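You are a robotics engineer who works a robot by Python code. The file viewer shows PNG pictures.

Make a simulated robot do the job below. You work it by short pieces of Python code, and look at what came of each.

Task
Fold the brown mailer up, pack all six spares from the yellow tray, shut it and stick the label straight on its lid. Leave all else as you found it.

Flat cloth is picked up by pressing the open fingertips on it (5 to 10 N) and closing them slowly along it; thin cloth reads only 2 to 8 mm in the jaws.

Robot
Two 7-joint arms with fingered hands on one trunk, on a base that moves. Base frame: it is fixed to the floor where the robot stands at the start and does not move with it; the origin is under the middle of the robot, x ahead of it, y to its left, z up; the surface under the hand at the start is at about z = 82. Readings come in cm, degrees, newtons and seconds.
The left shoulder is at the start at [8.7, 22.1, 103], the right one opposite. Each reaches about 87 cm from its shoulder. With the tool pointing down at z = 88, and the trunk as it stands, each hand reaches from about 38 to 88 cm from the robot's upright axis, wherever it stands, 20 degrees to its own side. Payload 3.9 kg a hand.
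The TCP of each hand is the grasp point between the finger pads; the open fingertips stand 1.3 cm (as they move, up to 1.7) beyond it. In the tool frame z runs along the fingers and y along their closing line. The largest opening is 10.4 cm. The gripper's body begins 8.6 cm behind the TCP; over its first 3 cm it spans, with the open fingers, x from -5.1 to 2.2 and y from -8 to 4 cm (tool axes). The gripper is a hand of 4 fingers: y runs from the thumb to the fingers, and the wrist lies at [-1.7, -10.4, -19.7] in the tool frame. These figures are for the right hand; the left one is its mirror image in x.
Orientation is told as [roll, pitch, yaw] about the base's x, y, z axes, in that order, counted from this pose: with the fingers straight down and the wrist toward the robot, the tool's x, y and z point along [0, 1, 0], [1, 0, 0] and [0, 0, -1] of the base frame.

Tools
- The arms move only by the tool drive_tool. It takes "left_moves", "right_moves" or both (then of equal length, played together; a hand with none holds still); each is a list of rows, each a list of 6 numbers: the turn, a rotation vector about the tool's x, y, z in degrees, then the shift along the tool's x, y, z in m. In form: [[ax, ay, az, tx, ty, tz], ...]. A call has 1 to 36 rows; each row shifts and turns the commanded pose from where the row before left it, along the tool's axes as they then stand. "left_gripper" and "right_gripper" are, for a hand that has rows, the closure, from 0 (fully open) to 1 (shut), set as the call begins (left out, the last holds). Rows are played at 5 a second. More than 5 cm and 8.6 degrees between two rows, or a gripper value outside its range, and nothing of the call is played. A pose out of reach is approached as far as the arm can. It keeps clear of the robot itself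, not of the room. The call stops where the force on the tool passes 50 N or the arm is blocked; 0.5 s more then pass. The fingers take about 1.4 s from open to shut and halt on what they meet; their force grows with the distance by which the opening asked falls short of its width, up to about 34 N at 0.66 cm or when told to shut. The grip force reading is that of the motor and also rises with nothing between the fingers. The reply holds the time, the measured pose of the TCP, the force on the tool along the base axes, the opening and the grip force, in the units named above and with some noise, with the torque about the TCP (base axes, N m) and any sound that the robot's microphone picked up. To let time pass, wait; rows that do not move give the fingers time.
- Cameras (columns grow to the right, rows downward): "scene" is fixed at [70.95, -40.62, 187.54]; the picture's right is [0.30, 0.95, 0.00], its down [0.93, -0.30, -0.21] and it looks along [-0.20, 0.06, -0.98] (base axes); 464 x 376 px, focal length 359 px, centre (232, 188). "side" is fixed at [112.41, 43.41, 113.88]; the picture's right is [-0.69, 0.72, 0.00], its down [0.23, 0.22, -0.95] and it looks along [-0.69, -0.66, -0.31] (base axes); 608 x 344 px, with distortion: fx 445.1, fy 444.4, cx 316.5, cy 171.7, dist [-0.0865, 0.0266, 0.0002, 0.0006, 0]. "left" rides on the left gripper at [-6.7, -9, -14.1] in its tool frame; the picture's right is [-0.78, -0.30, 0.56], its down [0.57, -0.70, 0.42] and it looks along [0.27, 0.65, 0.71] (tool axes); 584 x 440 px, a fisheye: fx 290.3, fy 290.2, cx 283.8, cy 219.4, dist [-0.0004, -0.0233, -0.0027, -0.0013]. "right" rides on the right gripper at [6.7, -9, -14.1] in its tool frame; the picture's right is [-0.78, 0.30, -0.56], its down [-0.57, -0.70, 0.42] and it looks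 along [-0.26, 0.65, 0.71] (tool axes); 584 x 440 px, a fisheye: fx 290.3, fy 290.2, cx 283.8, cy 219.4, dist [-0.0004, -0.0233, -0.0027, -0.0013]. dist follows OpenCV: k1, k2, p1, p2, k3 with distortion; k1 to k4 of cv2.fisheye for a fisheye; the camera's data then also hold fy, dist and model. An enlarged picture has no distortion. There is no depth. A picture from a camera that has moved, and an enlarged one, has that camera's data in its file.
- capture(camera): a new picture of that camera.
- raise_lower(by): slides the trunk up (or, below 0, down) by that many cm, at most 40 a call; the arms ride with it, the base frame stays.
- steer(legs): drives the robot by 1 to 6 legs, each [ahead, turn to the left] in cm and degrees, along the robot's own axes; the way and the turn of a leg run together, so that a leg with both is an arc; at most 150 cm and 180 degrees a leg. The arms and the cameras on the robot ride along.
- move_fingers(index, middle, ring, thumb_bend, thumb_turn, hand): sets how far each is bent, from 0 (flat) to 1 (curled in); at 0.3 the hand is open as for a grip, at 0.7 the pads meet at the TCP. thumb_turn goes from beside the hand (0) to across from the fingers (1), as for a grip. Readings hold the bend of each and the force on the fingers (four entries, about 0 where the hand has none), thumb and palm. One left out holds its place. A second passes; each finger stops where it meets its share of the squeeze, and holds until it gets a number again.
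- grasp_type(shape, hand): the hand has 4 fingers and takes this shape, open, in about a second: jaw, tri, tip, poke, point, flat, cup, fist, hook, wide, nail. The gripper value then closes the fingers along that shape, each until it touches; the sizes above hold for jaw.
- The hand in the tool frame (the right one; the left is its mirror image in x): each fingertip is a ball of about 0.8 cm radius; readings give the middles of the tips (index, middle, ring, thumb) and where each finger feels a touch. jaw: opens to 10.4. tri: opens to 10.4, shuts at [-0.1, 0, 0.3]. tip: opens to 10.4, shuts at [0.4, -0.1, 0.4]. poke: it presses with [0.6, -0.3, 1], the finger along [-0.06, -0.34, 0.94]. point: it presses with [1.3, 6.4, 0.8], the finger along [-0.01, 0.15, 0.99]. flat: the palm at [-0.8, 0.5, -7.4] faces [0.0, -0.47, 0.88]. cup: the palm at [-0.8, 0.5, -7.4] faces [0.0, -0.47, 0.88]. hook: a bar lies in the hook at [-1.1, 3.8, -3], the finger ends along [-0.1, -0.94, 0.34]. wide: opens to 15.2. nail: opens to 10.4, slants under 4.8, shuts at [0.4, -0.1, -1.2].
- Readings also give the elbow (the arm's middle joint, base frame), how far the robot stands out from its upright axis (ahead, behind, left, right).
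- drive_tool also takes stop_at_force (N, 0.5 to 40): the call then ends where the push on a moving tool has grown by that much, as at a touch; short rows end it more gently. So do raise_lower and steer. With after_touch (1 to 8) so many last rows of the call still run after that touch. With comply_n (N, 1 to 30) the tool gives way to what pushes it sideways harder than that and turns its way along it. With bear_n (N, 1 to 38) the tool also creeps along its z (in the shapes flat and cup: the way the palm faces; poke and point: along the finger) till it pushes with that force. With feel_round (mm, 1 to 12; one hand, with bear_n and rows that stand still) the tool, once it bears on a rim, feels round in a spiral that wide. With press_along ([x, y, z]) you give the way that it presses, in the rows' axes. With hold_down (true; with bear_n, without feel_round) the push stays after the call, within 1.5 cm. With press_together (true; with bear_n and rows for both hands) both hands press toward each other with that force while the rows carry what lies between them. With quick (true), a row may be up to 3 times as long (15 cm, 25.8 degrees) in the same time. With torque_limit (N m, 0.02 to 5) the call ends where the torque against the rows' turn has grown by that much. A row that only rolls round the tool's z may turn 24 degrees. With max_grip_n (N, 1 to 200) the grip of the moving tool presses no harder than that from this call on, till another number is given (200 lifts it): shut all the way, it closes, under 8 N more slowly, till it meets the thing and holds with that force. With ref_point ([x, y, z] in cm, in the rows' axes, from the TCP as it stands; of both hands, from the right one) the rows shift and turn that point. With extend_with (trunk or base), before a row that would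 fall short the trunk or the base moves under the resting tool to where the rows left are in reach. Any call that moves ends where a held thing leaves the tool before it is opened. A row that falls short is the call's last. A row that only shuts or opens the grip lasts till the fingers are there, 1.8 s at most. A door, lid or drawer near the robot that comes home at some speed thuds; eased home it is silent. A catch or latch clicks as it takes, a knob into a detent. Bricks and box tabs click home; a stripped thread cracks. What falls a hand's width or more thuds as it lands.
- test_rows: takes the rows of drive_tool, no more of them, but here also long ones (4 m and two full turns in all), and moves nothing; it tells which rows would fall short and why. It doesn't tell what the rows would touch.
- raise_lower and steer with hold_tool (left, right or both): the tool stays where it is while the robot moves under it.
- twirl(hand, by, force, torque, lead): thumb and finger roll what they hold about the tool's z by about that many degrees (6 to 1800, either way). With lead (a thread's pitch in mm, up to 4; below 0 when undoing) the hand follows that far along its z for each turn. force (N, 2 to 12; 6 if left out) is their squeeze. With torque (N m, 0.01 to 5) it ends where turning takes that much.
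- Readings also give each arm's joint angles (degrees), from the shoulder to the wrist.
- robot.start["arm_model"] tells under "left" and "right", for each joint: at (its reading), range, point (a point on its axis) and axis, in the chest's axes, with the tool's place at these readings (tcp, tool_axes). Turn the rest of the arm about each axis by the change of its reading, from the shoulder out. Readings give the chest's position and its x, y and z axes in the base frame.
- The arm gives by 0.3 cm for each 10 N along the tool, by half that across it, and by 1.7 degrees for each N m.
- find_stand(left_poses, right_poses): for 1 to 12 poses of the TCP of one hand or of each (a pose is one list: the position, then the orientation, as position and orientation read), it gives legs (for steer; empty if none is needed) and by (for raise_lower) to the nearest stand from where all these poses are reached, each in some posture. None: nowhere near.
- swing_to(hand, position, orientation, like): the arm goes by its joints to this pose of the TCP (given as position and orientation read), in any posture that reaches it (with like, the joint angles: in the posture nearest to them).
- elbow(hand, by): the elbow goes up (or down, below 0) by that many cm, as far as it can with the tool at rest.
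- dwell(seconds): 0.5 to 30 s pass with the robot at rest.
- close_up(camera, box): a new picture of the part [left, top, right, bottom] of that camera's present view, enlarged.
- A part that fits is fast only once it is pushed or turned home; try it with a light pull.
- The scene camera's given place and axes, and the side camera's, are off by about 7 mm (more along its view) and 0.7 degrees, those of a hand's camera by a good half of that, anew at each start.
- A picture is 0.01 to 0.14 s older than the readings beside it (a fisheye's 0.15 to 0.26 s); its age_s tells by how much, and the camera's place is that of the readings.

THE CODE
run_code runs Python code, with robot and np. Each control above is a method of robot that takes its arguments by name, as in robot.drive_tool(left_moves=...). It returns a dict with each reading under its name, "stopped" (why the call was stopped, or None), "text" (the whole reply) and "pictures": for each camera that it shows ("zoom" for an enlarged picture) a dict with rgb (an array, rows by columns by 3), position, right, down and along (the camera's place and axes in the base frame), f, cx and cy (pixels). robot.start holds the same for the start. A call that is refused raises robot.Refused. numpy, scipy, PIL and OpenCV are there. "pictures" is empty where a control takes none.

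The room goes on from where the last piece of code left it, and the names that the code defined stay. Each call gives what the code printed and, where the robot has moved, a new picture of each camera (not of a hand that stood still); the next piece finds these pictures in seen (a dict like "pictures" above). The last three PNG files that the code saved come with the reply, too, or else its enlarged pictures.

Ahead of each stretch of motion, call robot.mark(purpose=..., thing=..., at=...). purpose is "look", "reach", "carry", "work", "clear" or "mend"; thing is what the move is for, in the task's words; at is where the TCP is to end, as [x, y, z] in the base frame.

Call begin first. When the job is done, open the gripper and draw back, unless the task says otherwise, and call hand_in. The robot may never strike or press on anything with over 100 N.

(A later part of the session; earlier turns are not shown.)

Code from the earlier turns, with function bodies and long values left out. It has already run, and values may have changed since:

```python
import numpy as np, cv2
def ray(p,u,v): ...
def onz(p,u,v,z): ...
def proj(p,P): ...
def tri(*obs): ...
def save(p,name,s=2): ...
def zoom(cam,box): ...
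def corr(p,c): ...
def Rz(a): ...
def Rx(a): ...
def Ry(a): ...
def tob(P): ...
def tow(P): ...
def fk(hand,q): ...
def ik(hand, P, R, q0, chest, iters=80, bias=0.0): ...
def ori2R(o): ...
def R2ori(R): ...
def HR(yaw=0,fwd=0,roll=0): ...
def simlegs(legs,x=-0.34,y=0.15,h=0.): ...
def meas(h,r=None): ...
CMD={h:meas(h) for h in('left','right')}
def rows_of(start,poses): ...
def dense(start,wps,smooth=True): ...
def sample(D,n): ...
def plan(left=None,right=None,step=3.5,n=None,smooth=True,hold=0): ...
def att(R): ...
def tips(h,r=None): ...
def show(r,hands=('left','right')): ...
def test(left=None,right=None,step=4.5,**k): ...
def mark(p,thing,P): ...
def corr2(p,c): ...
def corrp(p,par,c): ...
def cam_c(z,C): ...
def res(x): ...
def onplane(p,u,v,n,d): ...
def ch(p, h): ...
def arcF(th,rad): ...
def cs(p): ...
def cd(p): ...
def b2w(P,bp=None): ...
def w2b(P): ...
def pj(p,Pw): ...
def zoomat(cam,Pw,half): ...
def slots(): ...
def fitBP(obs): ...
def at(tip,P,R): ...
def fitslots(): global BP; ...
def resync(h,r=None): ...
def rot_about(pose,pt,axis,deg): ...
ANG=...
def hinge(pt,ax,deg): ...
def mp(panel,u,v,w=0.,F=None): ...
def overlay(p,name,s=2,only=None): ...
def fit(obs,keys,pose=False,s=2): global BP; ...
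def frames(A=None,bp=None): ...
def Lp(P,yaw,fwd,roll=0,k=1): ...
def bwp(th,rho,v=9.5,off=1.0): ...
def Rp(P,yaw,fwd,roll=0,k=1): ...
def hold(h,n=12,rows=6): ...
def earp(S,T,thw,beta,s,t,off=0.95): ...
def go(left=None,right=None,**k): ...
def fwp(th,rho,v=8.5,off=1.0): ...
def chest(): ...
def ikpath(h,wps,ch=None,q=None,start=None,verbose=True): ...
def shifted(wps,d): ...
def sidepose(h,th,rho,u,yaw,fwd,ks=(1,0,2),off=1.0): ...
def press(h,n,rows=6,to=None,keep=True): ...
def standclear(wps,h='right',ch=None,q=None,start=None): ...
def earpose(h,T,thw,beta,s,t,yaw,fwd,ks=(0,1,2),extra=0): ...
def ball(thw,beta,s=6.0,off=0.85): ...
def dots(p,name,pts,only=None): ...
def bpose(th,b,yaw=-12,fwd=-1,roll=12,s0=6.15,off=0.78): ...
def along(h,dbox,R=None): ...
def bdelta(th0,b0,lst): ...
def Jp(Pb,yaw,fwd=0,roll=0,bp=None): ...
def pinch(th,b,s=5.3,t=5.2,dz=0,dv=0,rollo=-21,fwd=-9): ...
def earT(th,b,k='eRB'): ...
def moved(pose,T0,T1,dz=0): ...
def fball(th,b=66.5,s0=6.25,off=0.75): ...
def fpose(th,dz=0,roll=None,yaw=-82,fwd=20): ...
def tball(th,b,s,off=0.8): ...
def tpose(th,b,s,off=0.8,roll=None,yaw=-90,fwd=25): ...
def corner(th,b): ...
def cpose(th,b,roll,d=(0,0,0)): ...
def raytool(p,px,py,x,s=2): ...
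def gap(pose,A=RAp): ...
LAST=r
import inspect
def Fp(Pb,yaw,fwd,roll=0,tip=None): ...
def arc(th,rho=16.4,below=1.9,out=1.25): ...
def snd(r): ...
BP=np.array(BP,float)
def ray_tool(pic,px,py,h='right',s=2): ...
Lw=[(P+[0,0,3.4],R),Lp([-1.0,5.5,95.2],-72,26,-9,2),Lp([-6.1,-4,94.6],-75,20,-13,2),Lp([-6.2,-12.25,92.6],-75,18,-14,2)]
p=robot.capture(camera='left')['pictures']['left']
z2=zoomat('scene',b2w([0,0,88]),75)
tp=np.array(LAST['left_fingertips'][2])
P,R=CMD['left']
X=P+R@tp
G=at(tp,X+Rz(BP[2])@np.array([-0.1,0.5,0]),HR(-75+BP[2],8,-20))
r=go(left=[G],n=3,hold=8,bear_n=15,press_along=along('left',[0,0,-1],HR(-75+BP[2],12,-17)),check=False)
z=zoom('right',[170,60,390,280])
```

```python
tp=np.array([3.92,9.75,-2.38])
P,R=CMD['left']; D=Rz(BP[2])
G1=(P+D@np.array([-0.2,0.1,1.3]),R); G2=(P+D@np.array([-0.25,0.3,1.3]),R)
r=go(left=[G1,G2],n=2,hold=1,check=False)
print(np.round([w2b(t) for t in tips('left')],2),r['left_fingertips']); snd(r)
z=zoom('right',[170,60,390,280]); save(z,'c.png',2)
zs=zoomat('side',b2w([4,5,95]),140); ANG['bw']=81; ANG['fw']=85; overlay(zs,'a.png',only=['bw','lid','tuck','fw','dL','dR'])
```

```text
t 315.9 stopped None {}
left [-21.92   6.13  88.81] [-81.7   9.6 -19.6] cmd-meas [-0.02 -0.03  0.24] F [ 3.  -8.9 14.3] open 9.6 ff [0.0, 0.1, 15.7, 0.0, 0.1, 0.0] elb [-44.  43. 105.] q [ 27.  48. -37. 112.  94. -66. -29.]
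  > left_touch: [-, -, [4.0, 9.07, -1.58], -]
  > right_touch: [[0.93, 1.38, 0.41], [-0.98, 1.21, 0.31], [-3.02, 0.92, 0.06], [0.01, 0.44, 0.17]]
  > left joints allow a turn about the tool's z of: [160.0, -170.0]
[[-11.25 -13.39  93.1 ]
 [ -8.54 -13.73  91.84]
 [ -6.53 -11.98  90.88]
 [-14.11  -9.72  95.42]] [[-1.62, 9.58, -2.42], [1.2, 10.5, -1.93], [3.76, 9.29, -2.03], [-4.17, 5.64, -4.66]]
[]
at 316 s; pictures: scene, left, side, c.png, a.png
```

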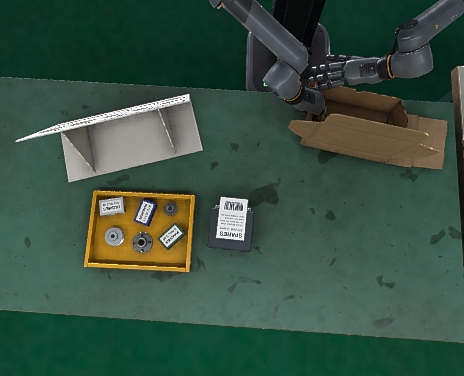

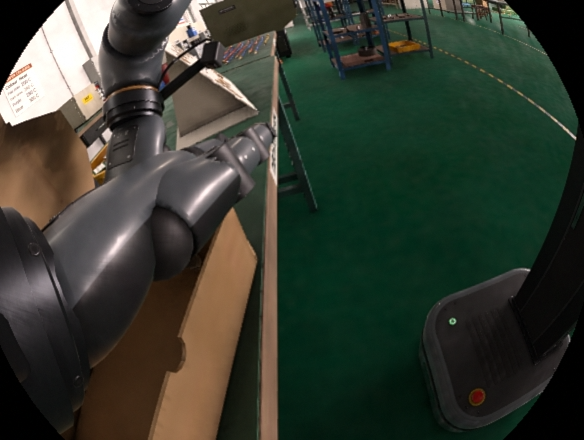

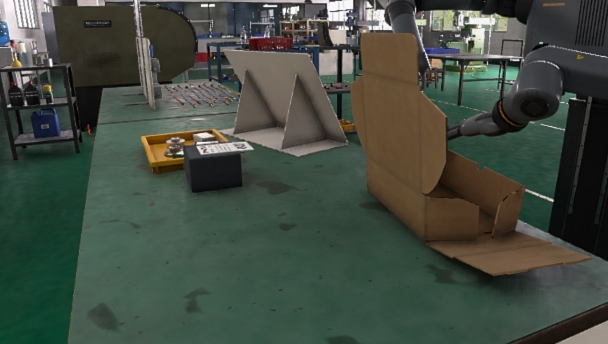

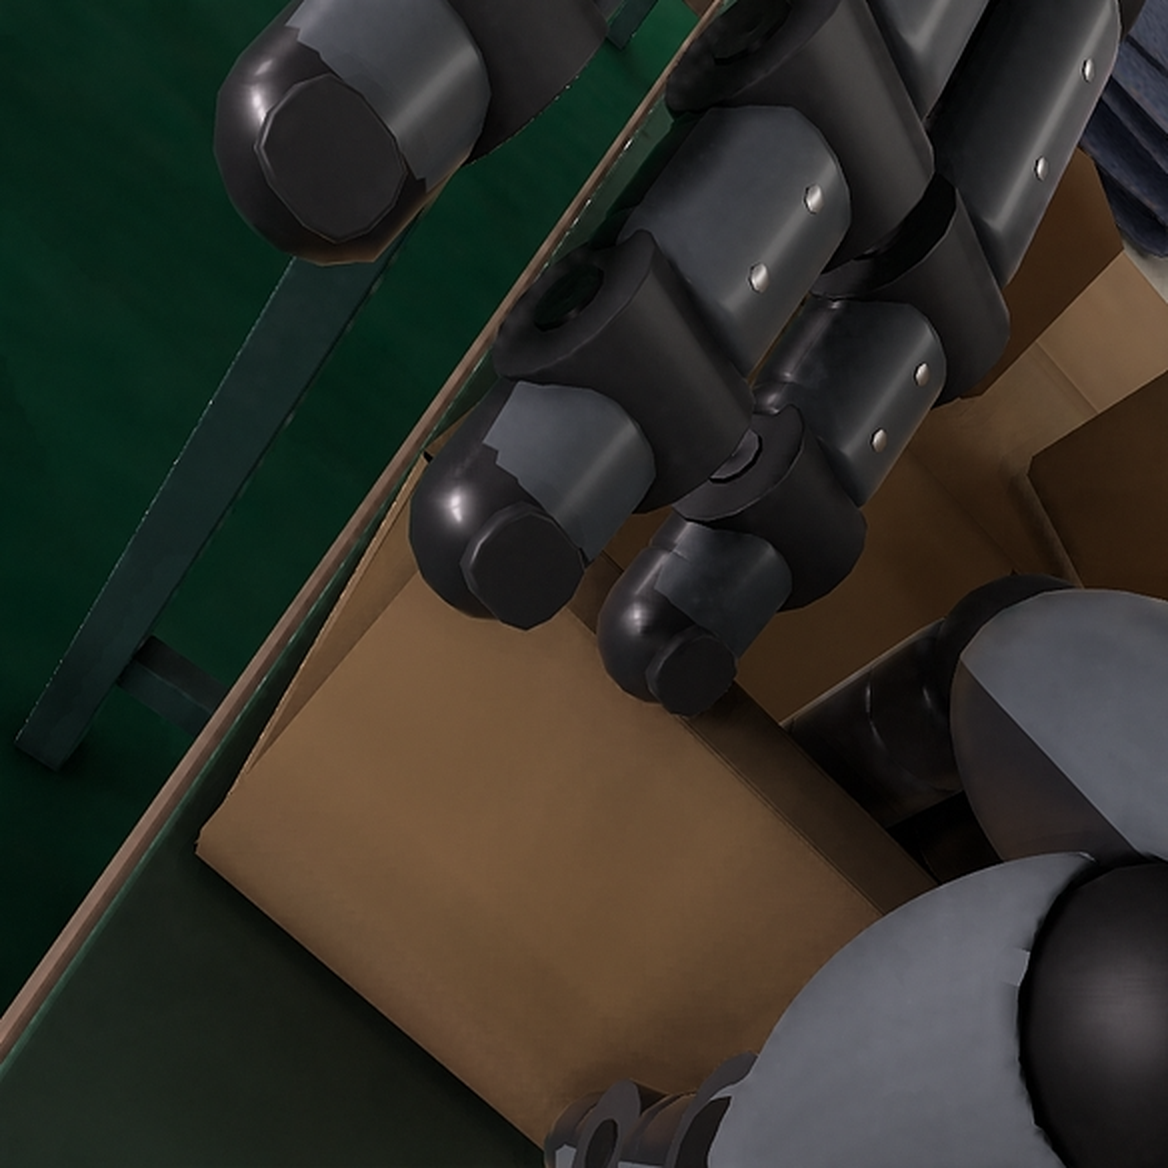

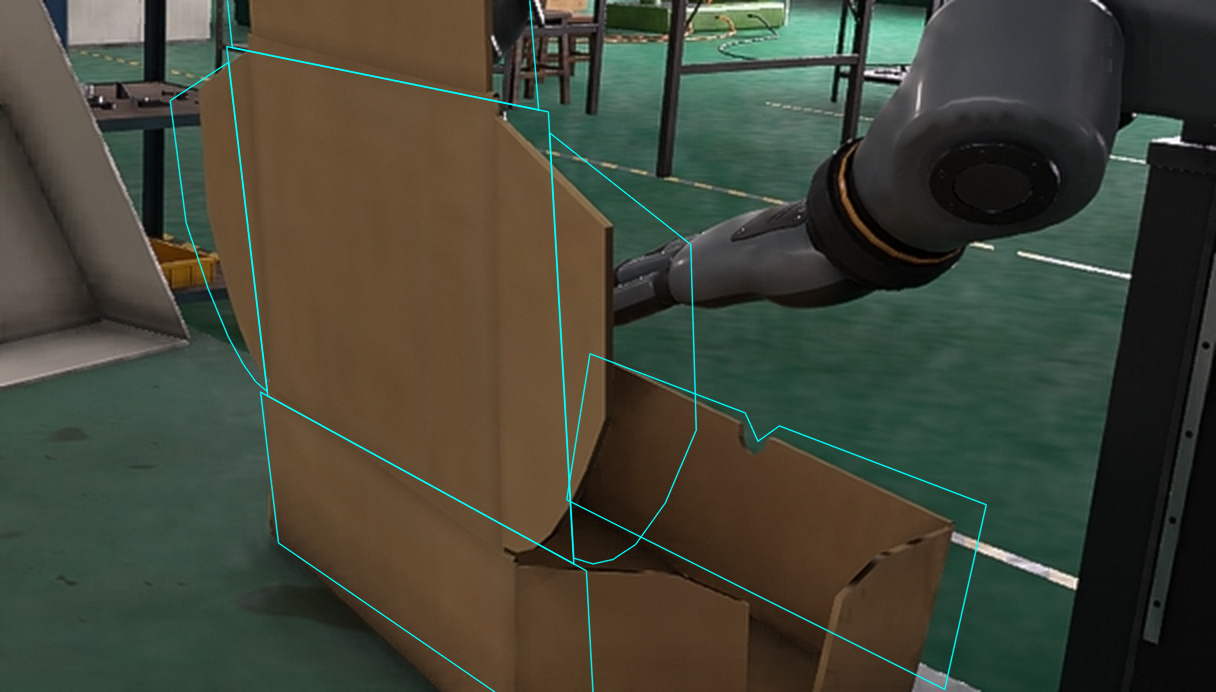

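```python
P,R=meas('left'); CMD['left']=(P+[0,0,-0.3],R); D=Rz(BP[2])
G1=(P+D@np.array([0.1,-0.3,2.2]),R); G2=Lp([-8.5,-10.5,97.2],-55,3,-8,2)
mark('mend','right side wall top of the mailer',G2[0])
r=go(left=[G1,G2],step=2.5)
r=robot.grasp_type(shape='point',hand='left'); LAST=r; show(r); print(r['left_fingertips'])
CMD['left']=meas('left')
print(np.round([w2b(t) for t in tips('left')],2)); print(np.round([w2b(t) for t in tips('right')],2))
zA=zoom('right',[170,60,390,280]); save(zA,'c.png',2)
zs=zoomat('side',b2w([4,5,92]),140); save(zs,'a.png')
z2=zoomat('scene',b2w([2,4,88]),80); save(z2,'b.png')
```

```text
t 317.8 stopped None {}
left [-26.28   6.3   94.47] [-59.9   0.1  -8.4] cmd-meas [ 0.11 -0.28  0.47] F [ 0.1 -0.3 -0.5] open 9.6 ff [0.0, 0.1, 0.1, 0.0, 0.1, 0.0] elb [-47.  46. 108.] q [ 22.  59. -39. 140.  61. -64.  13.]
  > right_touch: [[0.91, 1.34, 0.42], [-0.99, 1.09, 0.33], [-2.97, 0.75, 0.04], [-0.12, 0.34, 0.22]]
  > left joints allow a turn about the tool's z of: [210.0, -80.0]
t 318.6 stopped None {}
left [-26.24   6.3   94.45] [-59.9   0.3  -8.5] cmd-meas [-0.04 -0.    0.02] F [-0.3 -0.8  1.1] open 0.01 ff [0.0, 0.0, 0.1, 0.0, 0.1, 0.0] elb [-47.  46. 108.] q [ 22.  59. -39. 140.  62. -64.  13.]
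right [-10.83  -3.65  84.59] [84.2 -0.1 -2.8] cmd-meas [-0.11 -0.08 -0.2 ] F [-0.3  0.4  0.2] open 0.87 ff [2.7, 1.8, 0.9, 0.0, 5.3, 0.0] elb [-32. -35. 124.] q [  82.   50. -101.   96.  115.  -27.  -44.]
  > right_touch: [[0.94, 1.25, 0.39], [-1.05, 1.17, 0.34], [-3.06, 0.75, -0.01], [-0.06, 0.24, 0.23]]
[[-1.36, 6.75, -0.2], [1.12, -0.6, -5.06], [2.98, -1.13, -5.52], [-2.07, 3.21, -2.68]]
[[-14.68 -11.08  94.88]
 [-16.45  -3.25  99.29]
 [-15.22  -1.7   99.46]
 [-17.04  -8.4   97.42]]
[[ -2.03 -11.26  84.12]
 [ -0.12 -11.46  84.23]
 [  1.83 -11.65  84.81]
 [ -1.26 -13.54  84.39]]
at 319 s; pictures: scene, left, side, c.png, a.png, b.png
```

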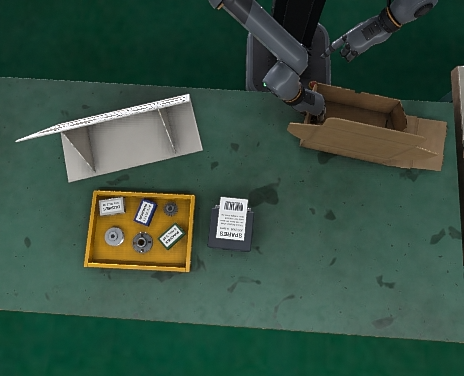

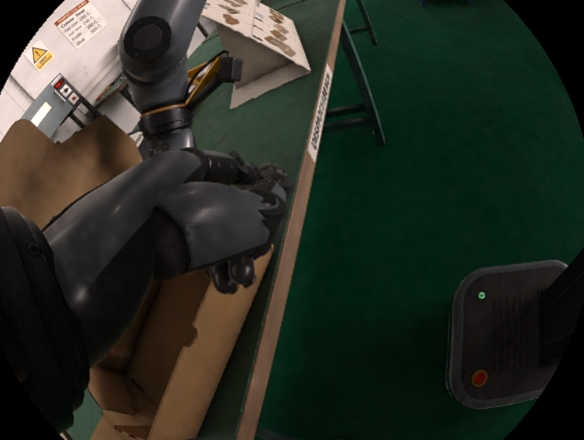

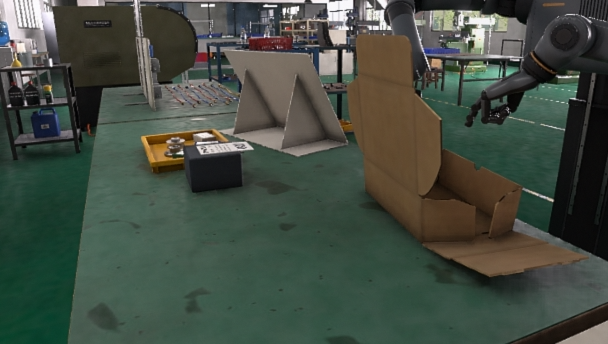

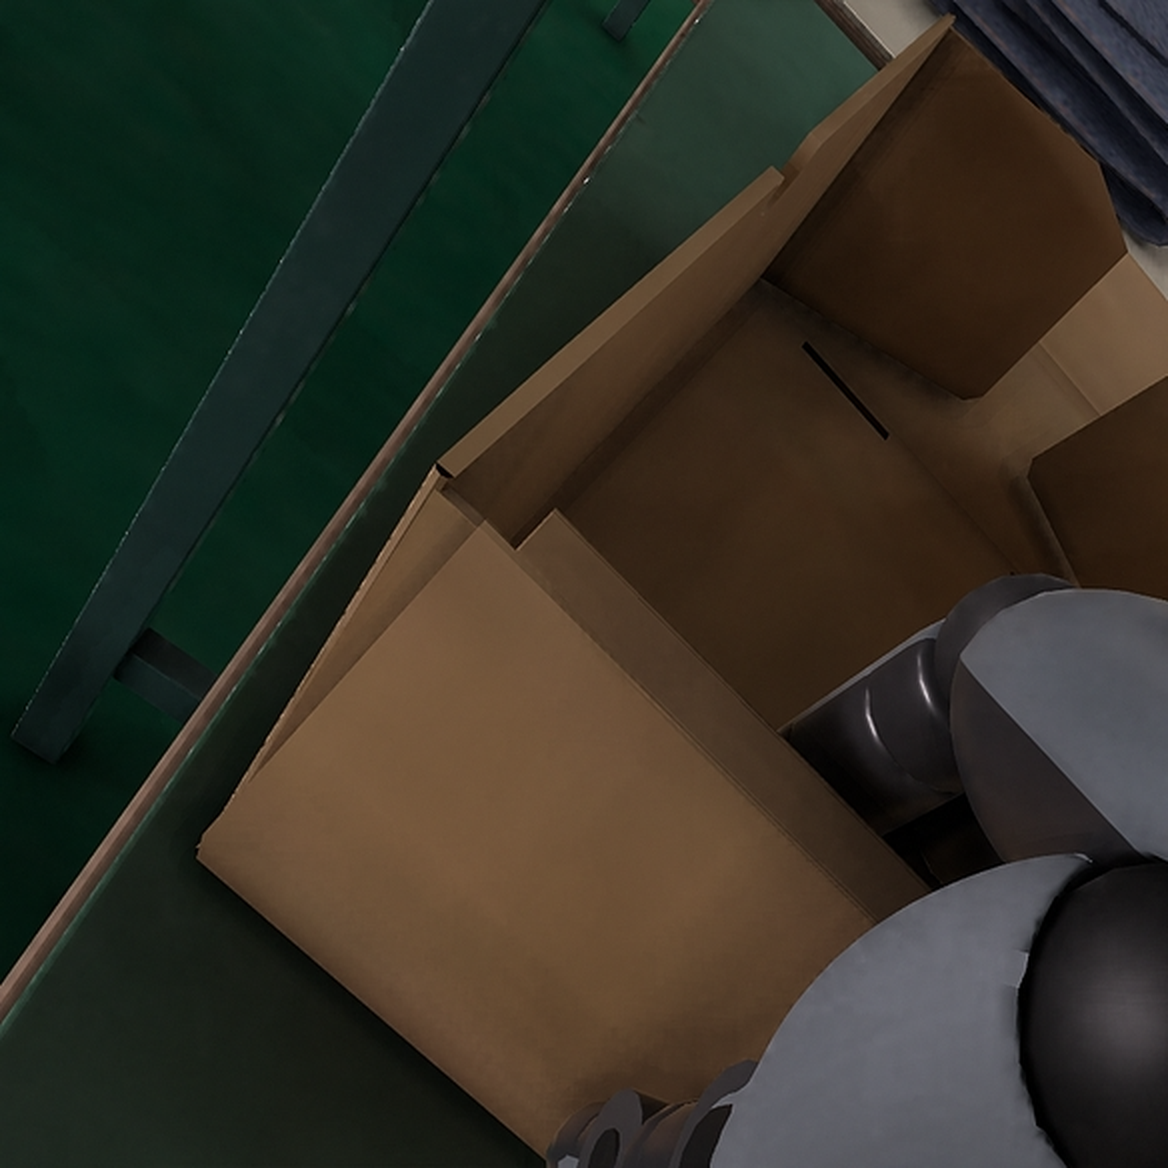

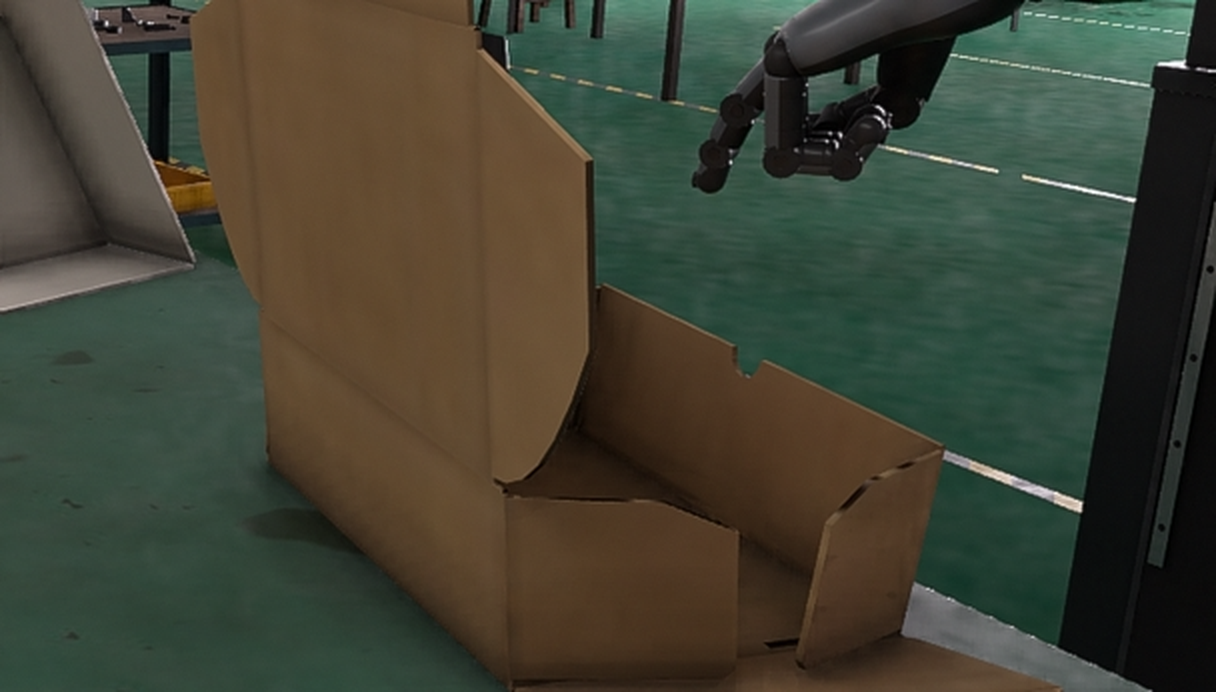

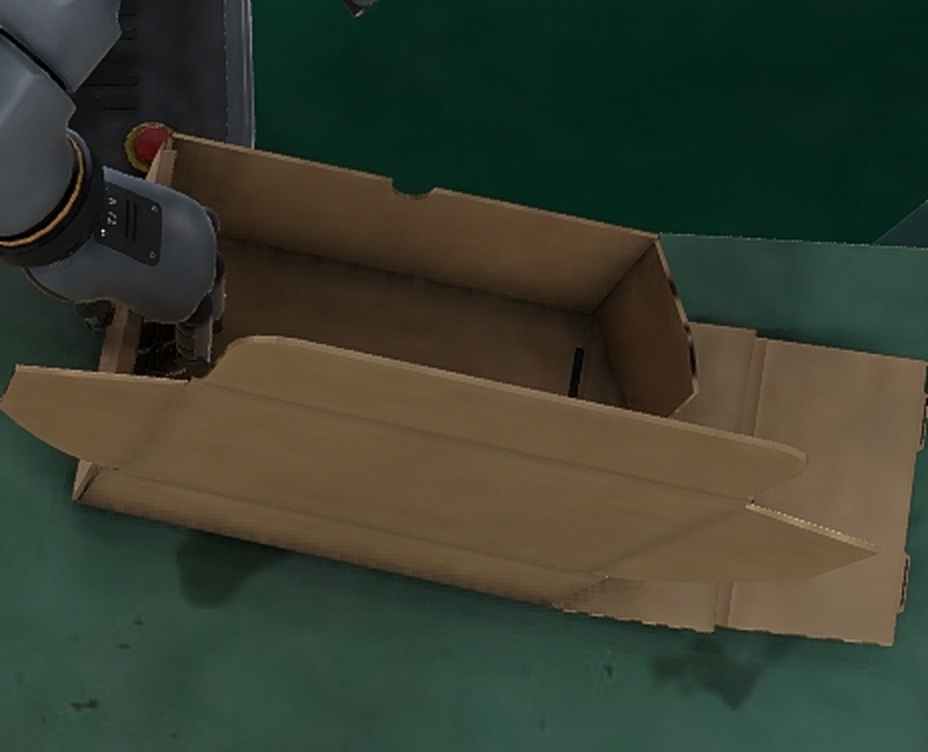

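```python
obs=[(z2,172,135,'fw',-16.33,-12.57),(z2,657,236,'fw',-16.33,12.57),(z2,75,498,'oR',8.58,-12.85),(z2,556,605,'bw',8.48,12.57),
(z2,755,330,'oL',-8.58,20.9),(z2,714,632,'oL',8.58,20.9),(z2,878,551,'dL',29.73,18.74),(z2,17,367,'dR',29.73,-18.74),(z2,752,502,'lid',32.95,11.84),(z2,190,379,'lid',32.95,-11.84),
(zs,943,449,'fw',-16.33,12.57),(zs,601,286,'fw',-16.33,-12.57),(zs,590,160,'dL',29.73,18.74),(zs,738,532,'eLB',14.55,20.57),(zs,829,522,'eLF',-14.55,20.57),(z2,696,390,'eLF',-14.55,20.57)]
fit(obs,['fw','bw','oL','eLB','eLF'],pose=True)
overlay(z2,'b.png'); overlay(zs,'a.png'); overlay(zA,'c.png')
P,R=meas('right'); print([np.round(w2b(P+R@np.array(t)),2) for t in LAST['right_touch']])
r=robot.capture(camera='scene'); print(r.get('left_fingertips'))
```

```text
{'fw': 84.9, 'bw': 83.5, 'oL': 10.4, 'eLB': 63.7, 'eLF': 64.8} [ -6.63   8.87 -12.58] res [ 0.01 -0.09  0.07 -0.03 -0.04  0.16 -0.55 -0.14 -0.03  0.01 -0.   -0.05  0.23  0.06  0.14 -0.06  0.27 -0.03  0.1   0.01 -0.   -0.21  0.02 -0.23
 -0.2   0.03 -0.01  0.    0.01  0.07 -0.02  0.05]
[array([ -2.43, -12.  ,  84.15]), array([ -0.45, -11.85,  84.3 ]), array([  1.57, -12.03,  84.75]), array([ -1.33, -12.89,  84.36])]
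None
at 319 s; pictures: b.png, a.png, c.png
```

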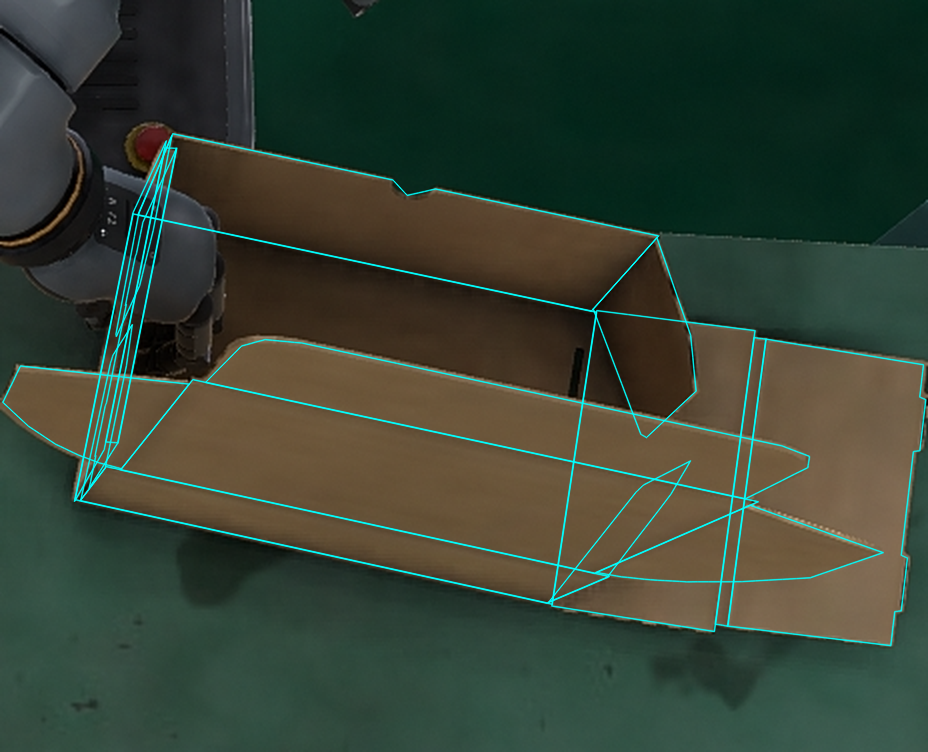

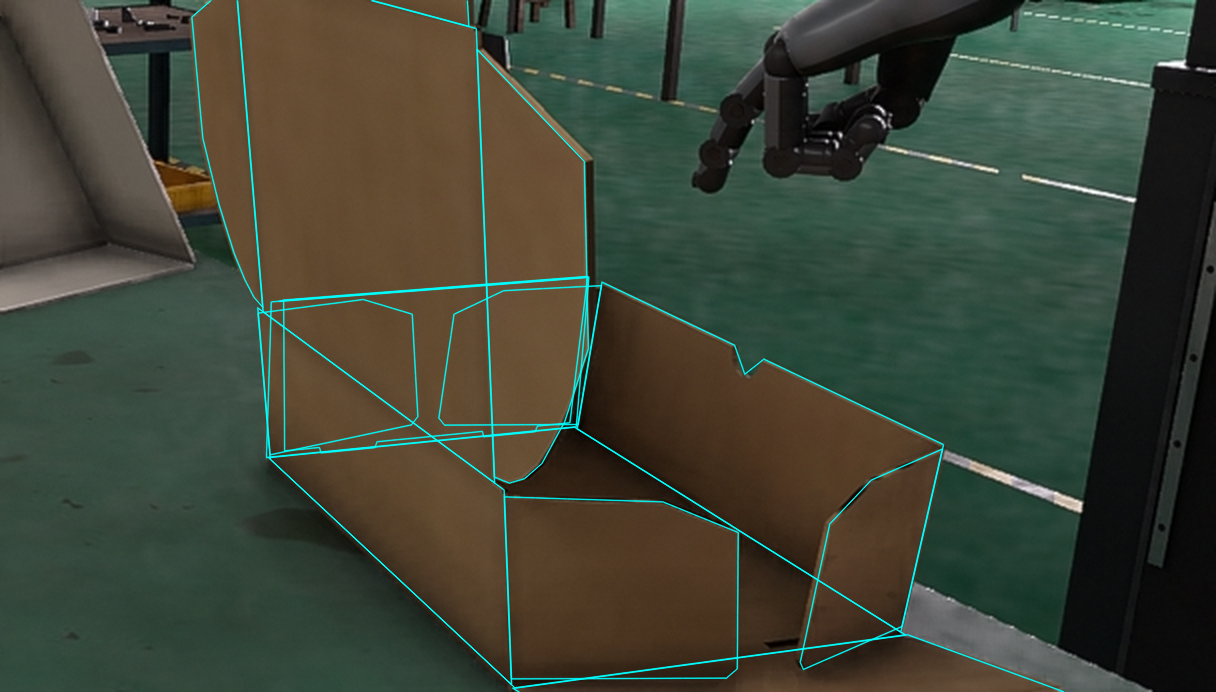

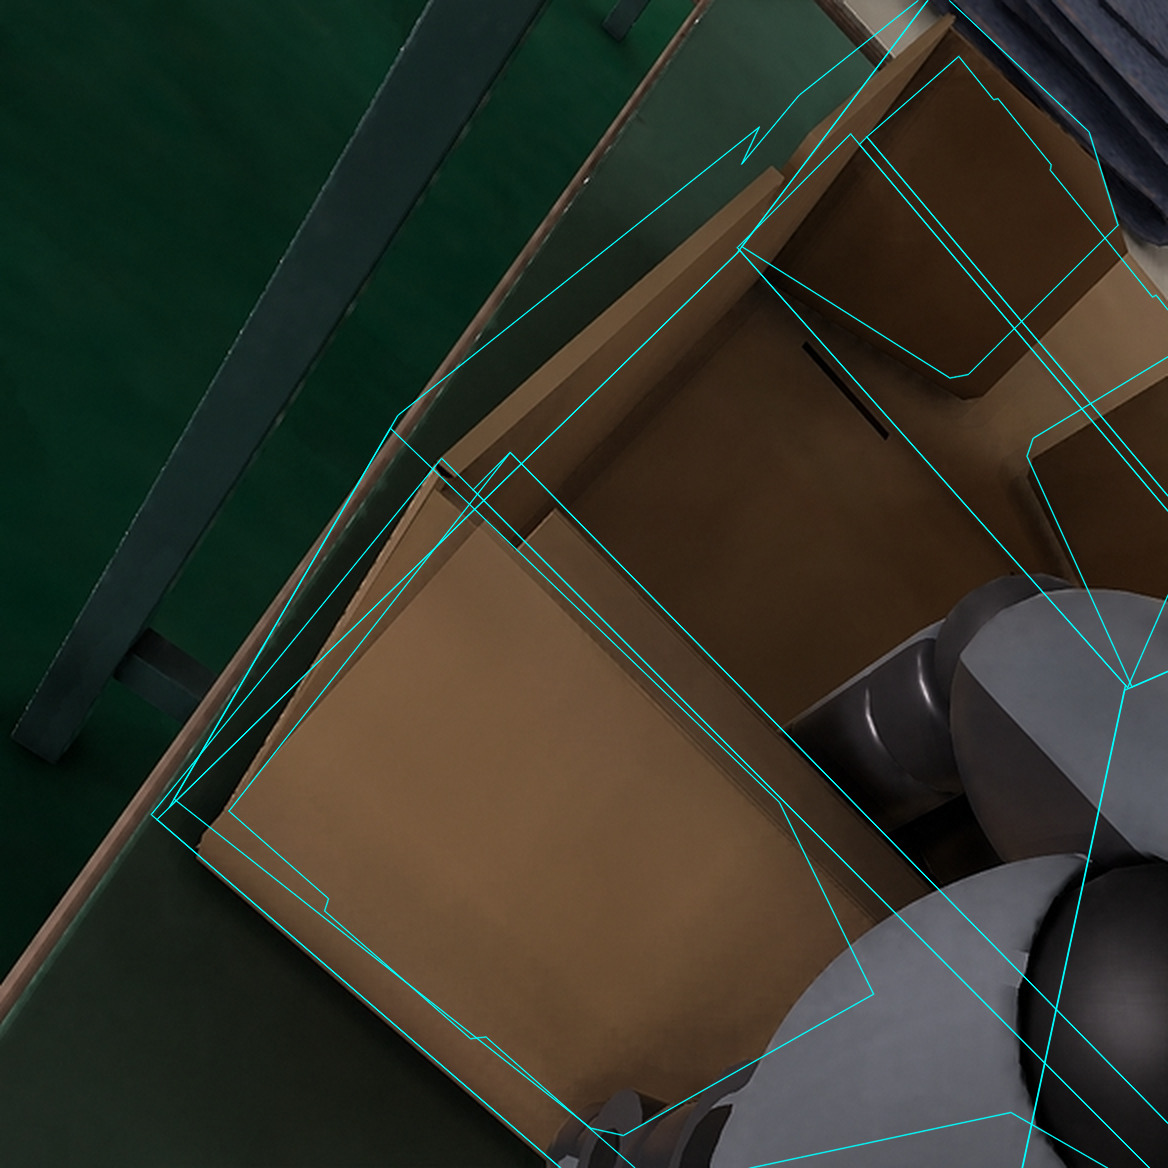

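```python
PT=np.array([-1.33,6.3,0.05])
def Pt(Pb,yaw,fwd,roll=0,h='left'):
    return at(PT*([1,1,1] if h=='left' else [-1,1,1]),b2w(Pb),HR(yaw+BP[2],fwd,roll))
Lw=[Pt([-8.5,-12.0,94.6],-28,-2,-2),Pt([-6.2,-12.2,92.3],-18,-4,0)]
mark('reach','right side wall top of the mailer',Lw[-1][0])
r=go(left=Lw,step=2.5)
print(r['left_fingertips']); print(np.round([w2b(t) for t in tips('left')],2))
zA=zoom('right',[170,60,390,280]); save(zA,'c.png',2)
z2=zoomat('scene',b2w([-5,-11,90]),25); save(z2,'b.png')
```

```text
t 320.6 stopped None {}
left [-20.02   2.7   92.9 ] [-30.7  -4.    0.1] cmd-meas [-0.05 -0.05 -0.11] F [ 0.3 -0.2 -0.6] open 0.01 ff [0.1, 0.0, 0.0, 0.0, 0.1, 0.0] elb [-41.  39. 104.] q [ 32.  42. -54. 130.  29. -81.  46.]
  > right_touch: [[0.91, 1.32, 0.41], [-0.99, 1.01, 0.44], [-3.02, 0.85, 0.09], [-0.15, 0.19, 0.22]]
  > left joints allow a turn about the tool's z of: [180.0, -50.0]
[[-1.27, 6.34, 0.01], [1.08, -0.74, -5.65], [3.05, -0.94, -6.1], [-1.86, 3.06, -2.67]]
[[ -6.11 -12.11  92.45]
 [-11.72  -7.81  98.59]
 [-11.27  -5.89  99.06]
 [ -9.23 -11.71  95.35]]
at 321 s; pictures: scene, left, side, c.png, b.png
```

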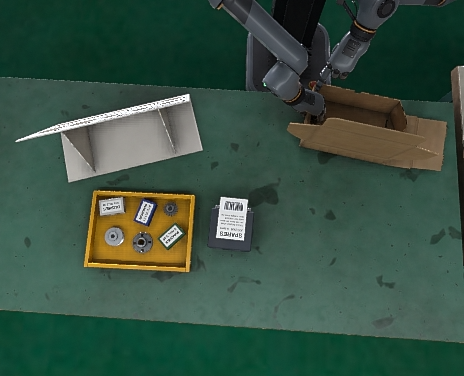

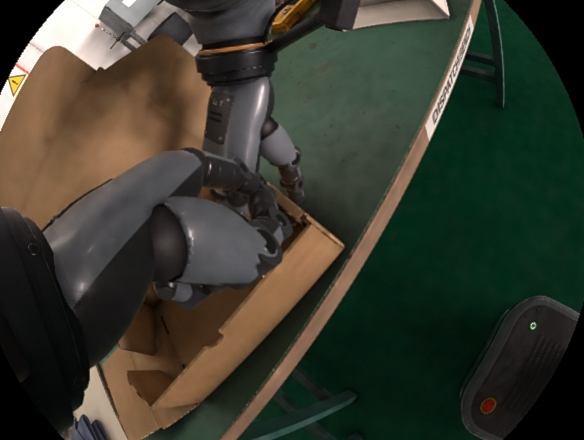

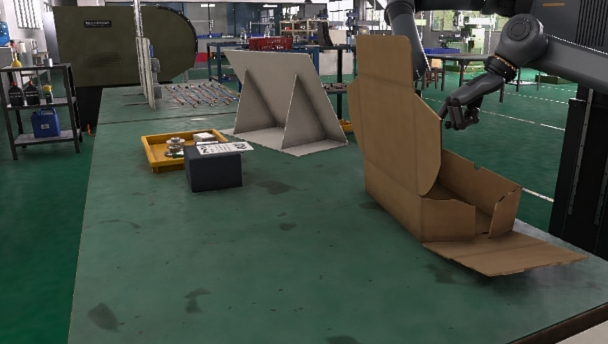

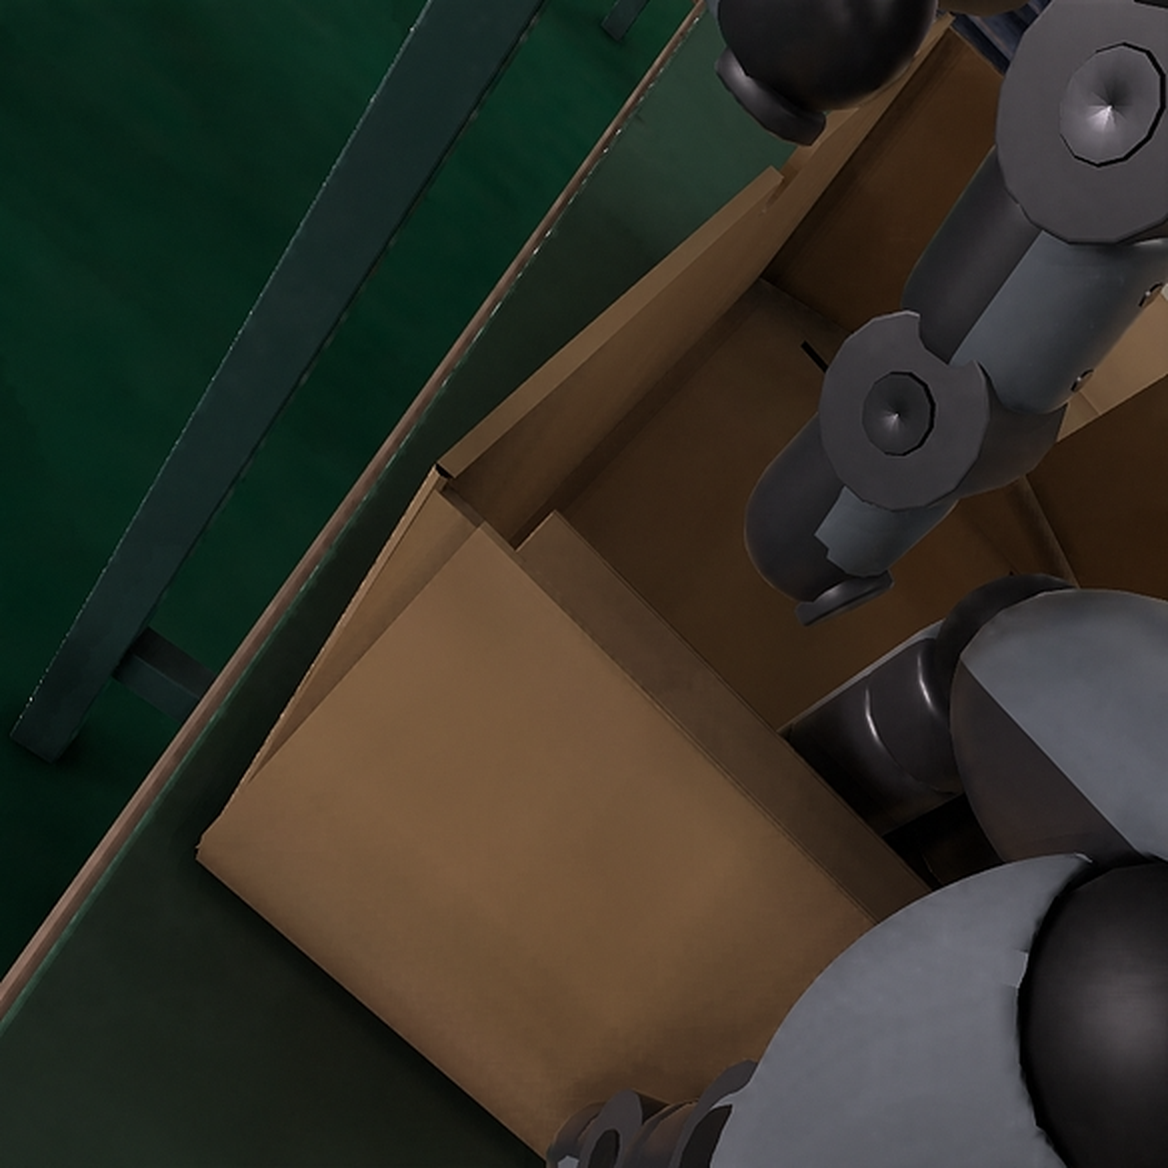

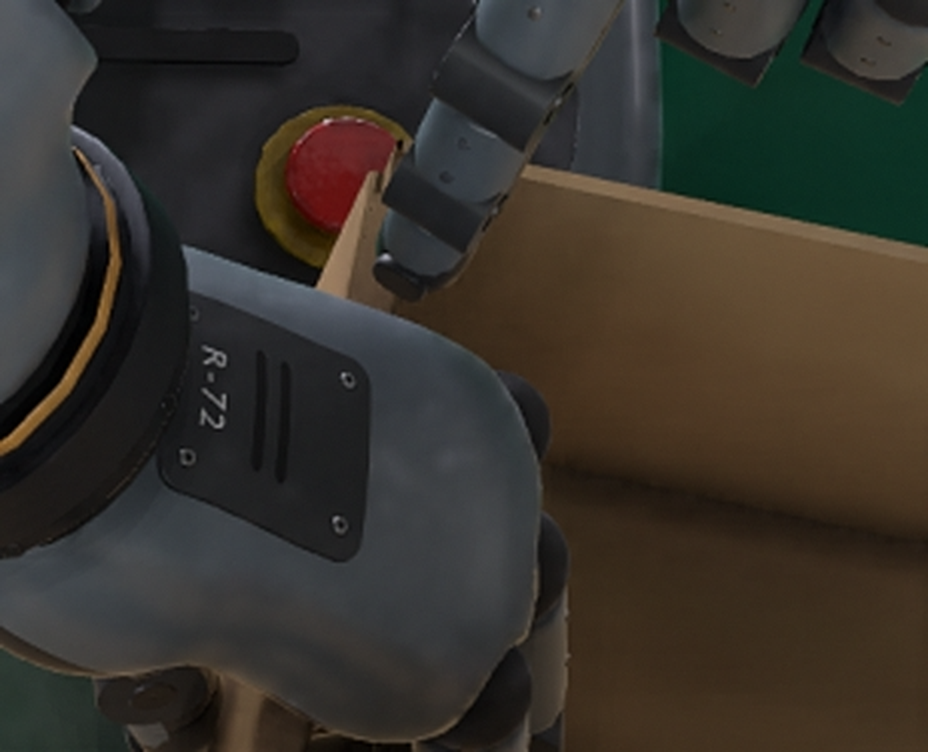

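```python
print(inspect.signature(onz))
X=tips('left')[0]; print(pj(z2,X)*2, pj(z2,b2w([-6.1,-12.1,90.55]))*2, pj(z2,b2w([-8.17,-12.1,90.55]))*2,pj(z2,b2w([-8.58,-13.0,90.2]))*2, pj(z2,b2w([-8.58,-12.0,90.2]))*2)
P,R=meas('left'); CMD['left']=(P,R)
G=(P+Rz(BP[2])@np.array([0,-0.1,-0.9]),R)
mark('work','right side wall tabs of the mailer',G[0]+[0,0,-0.4])
r=go(left=[G],n=2,hold=7,bear_n=22,press_along=along('left',[0,0,-1]),check=False)
print(r['right_finger forces'],r['right_ft_force'],r['left_fingertips'])
print(np.round([w2b(t) for t in tips('left')],2)); snd(r)
zA=zoom('right',[170,60,390,280]); save(zA,'c.png',2)
z2=zoomat('scene',b2w([-5,-11,90]),25); save(z2,'b.png')
```

```text
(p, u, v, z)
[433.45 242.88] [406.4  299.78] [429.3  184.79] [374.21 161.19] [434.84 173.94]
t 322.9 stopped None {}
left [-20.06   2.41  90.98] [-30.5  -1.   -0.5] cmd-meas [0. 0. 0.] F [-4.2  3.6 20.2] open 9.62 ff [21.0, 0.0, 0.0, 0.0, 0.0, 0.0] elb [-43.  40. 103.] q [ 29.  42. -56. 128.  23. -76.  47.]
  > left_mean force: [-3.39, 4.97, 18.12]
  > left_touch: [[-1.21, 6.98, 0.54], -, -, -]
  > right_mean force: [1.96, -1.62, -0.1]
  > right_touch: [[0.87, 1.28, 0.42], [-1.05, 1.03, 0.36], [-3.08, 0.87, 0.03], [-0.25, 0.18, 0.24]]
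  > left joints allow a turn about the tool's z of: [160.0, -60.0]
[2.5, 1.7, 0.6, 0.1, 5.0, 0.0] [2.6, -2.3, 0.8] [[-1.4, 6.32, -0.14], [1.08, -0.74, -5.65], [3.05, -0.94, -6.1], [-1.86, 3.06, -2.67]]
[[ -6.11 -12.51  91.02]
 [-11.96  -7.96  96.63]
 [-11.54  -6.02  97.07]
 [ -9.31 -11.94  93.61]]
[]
at 323 s; pictures: scene, left, side, c.png, b.png
```

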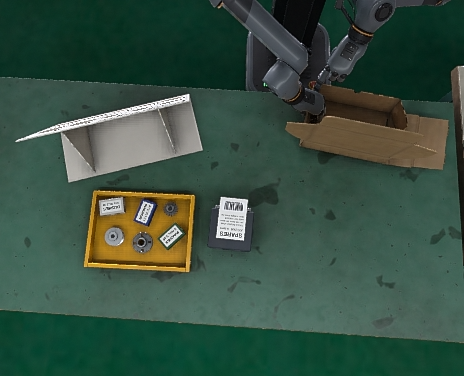

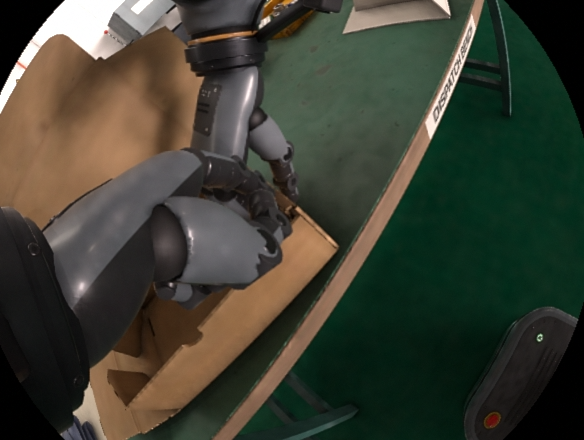

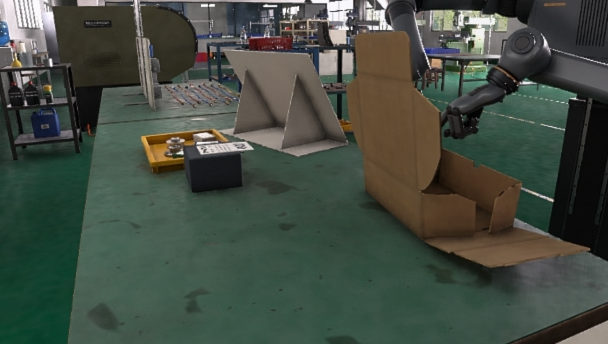

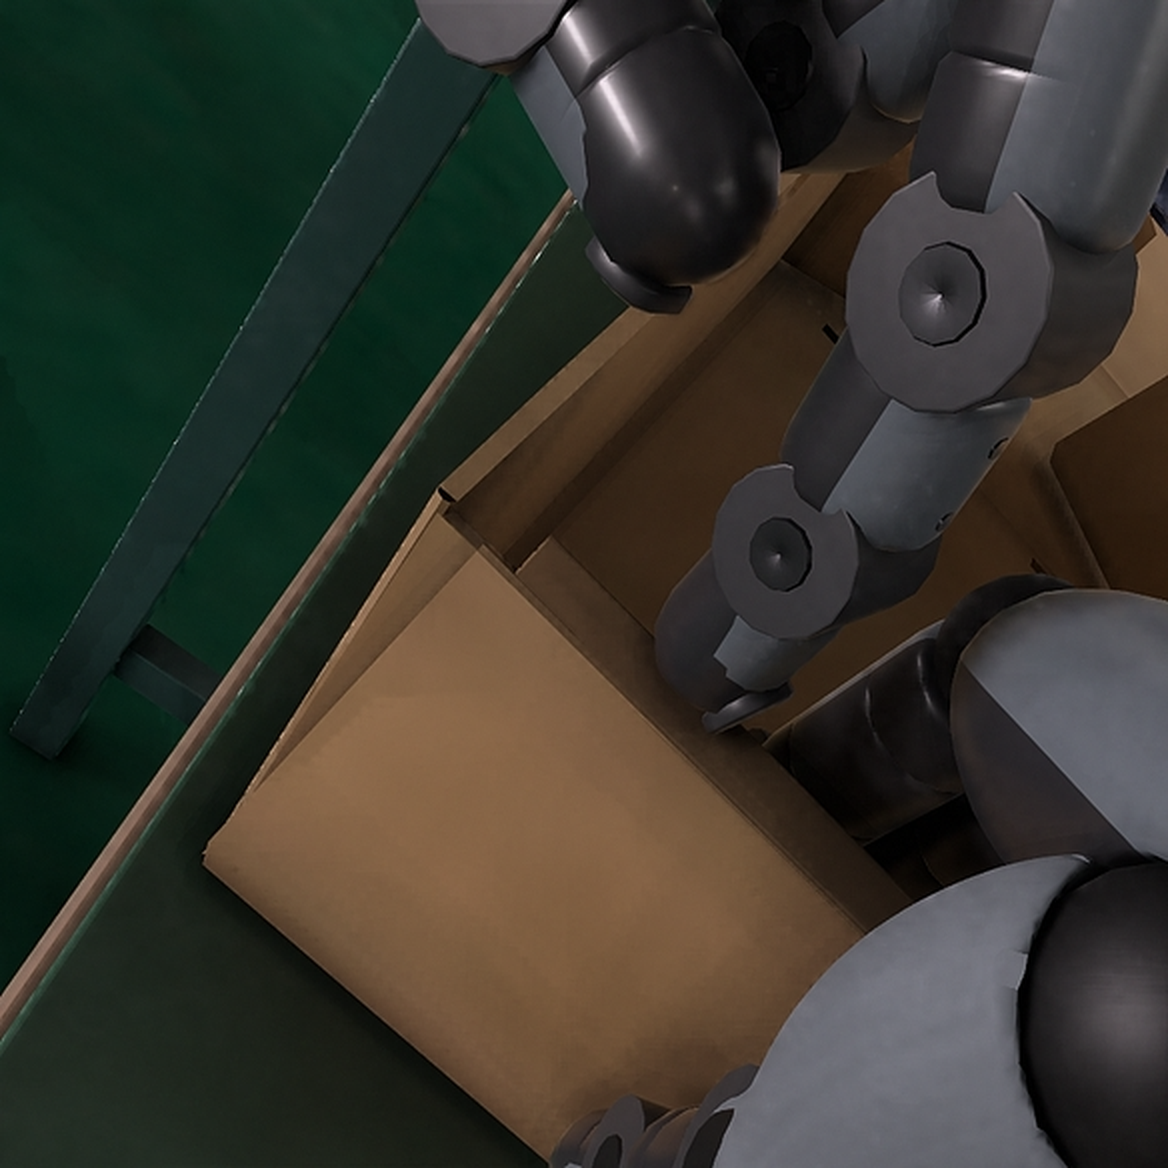

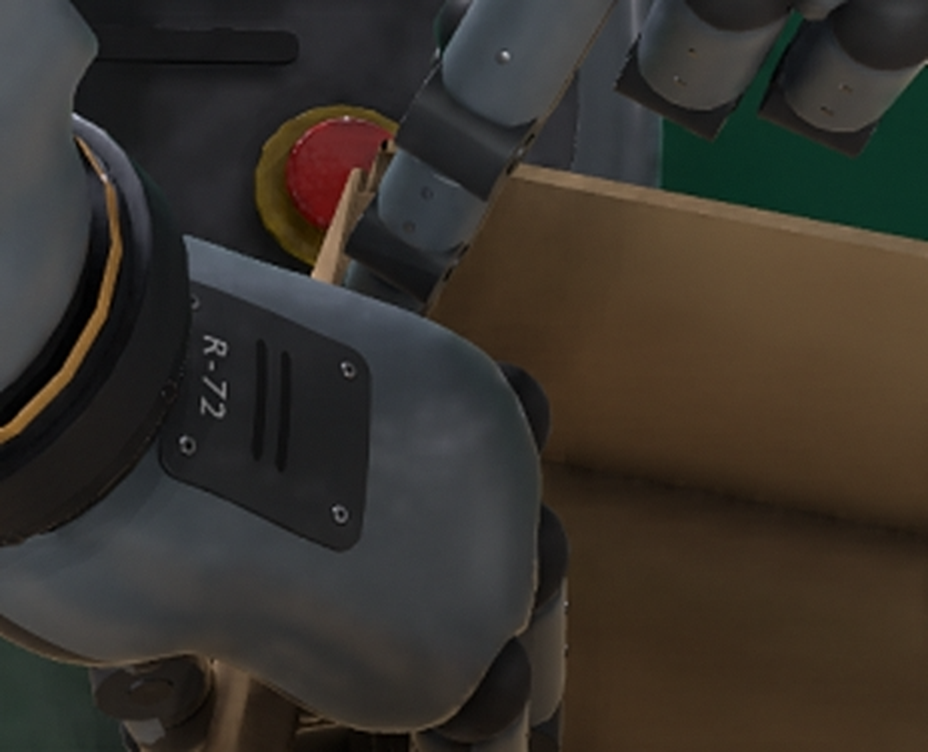

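```python
P,R=CMD['left']
G=(P+Rz(BP[2])@np.array([-0.3,0.55,0]),R)
r=go(left=[G],right=[CMD['right']],n=3,hold=5,max_grip_n=26,rg=1.0,check=False)
print(r['left_fingertips'])
print(np.round([w2b(t) for t in tips('left')],2)); snd(r)
P,R=meas('right'); print([np.round(w2b(P+R@np.array(t)),2) for t in LAST['right_touch'] if t is not None and not isinstance(t,str)])
zA=zoom('right',[170,60,390,280]); save(zA,'c.png',2)
zs=zoomat('side',b2w([4,5,92]),140); overlay(zs,'a.png',only=['fw','bw','lid','oL'])
```

```text
t 325.0 stopped None {}
left [-20.09   2.82  90.87] [-30.8  -1.1  -0.3] cmd-meas [-0.14  0.19  0.11] F [-2.3 -0.7 19. ] open 0.0 ff [18.8, 0.0, 0.2, 0.0, 0.0, 0.0] elb [-43.  40. 103.] q [ 28.  43. -55. 129.  23. -75.  46.]
right [-11.01  -3.79  84.44] [84.1 -0.2 -2.8] cmd-meas [ 0.06  0.06 -0.05] F [ 1.6 -1.  -0.5] open 0.91 ff [13.2, 6.7, 3.4, 0.0, 23.5, 0.0] elb [-32. -35. 124.] q [  82.   50. -101.   96.  115.  -27.  -44.]
  > left_mean force: [-2.26, 1.16, 18.68]
  > left_touch: [[-1.32, 6.94, 0.45], -, -, -]
  > right_mean force: [1.78, -1.12, 0.13]
  > right_touch: [[0.91, 1.24, 0.39], [-1.08, 1.16, 0.32], [-3.0, 0.88, 0.1], [-0.18, 0.31, 0.07]]
  > left joints allow a turn about the tool's z of: [170.0, -60.0]
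  > right joints allow a turn about the tool's z of: [10.0, -150.0]
[[-1.3, 6.57, -0.12], [1.08, -0.74, -5.65], [3.05, -0.94, -6.1], [-1.86, 3.06, -2.67]]
[[ -5.98 -12.13  90.87]
 [-12.07  -7.59  96.53]
 [-11.64  -5.65  96.97]
 [ -9.44 -11.56  93.49]]
[]
[array([ -2.54, -12.19,  84.  ]), array([ -0.56, -12.03,  84.17]), array([  1.37, -12.09,  84.48]), array([ -1.36, -12.98,  84.38])]
at 325 s; pictures: scene, left, side, c.png, a.png
```

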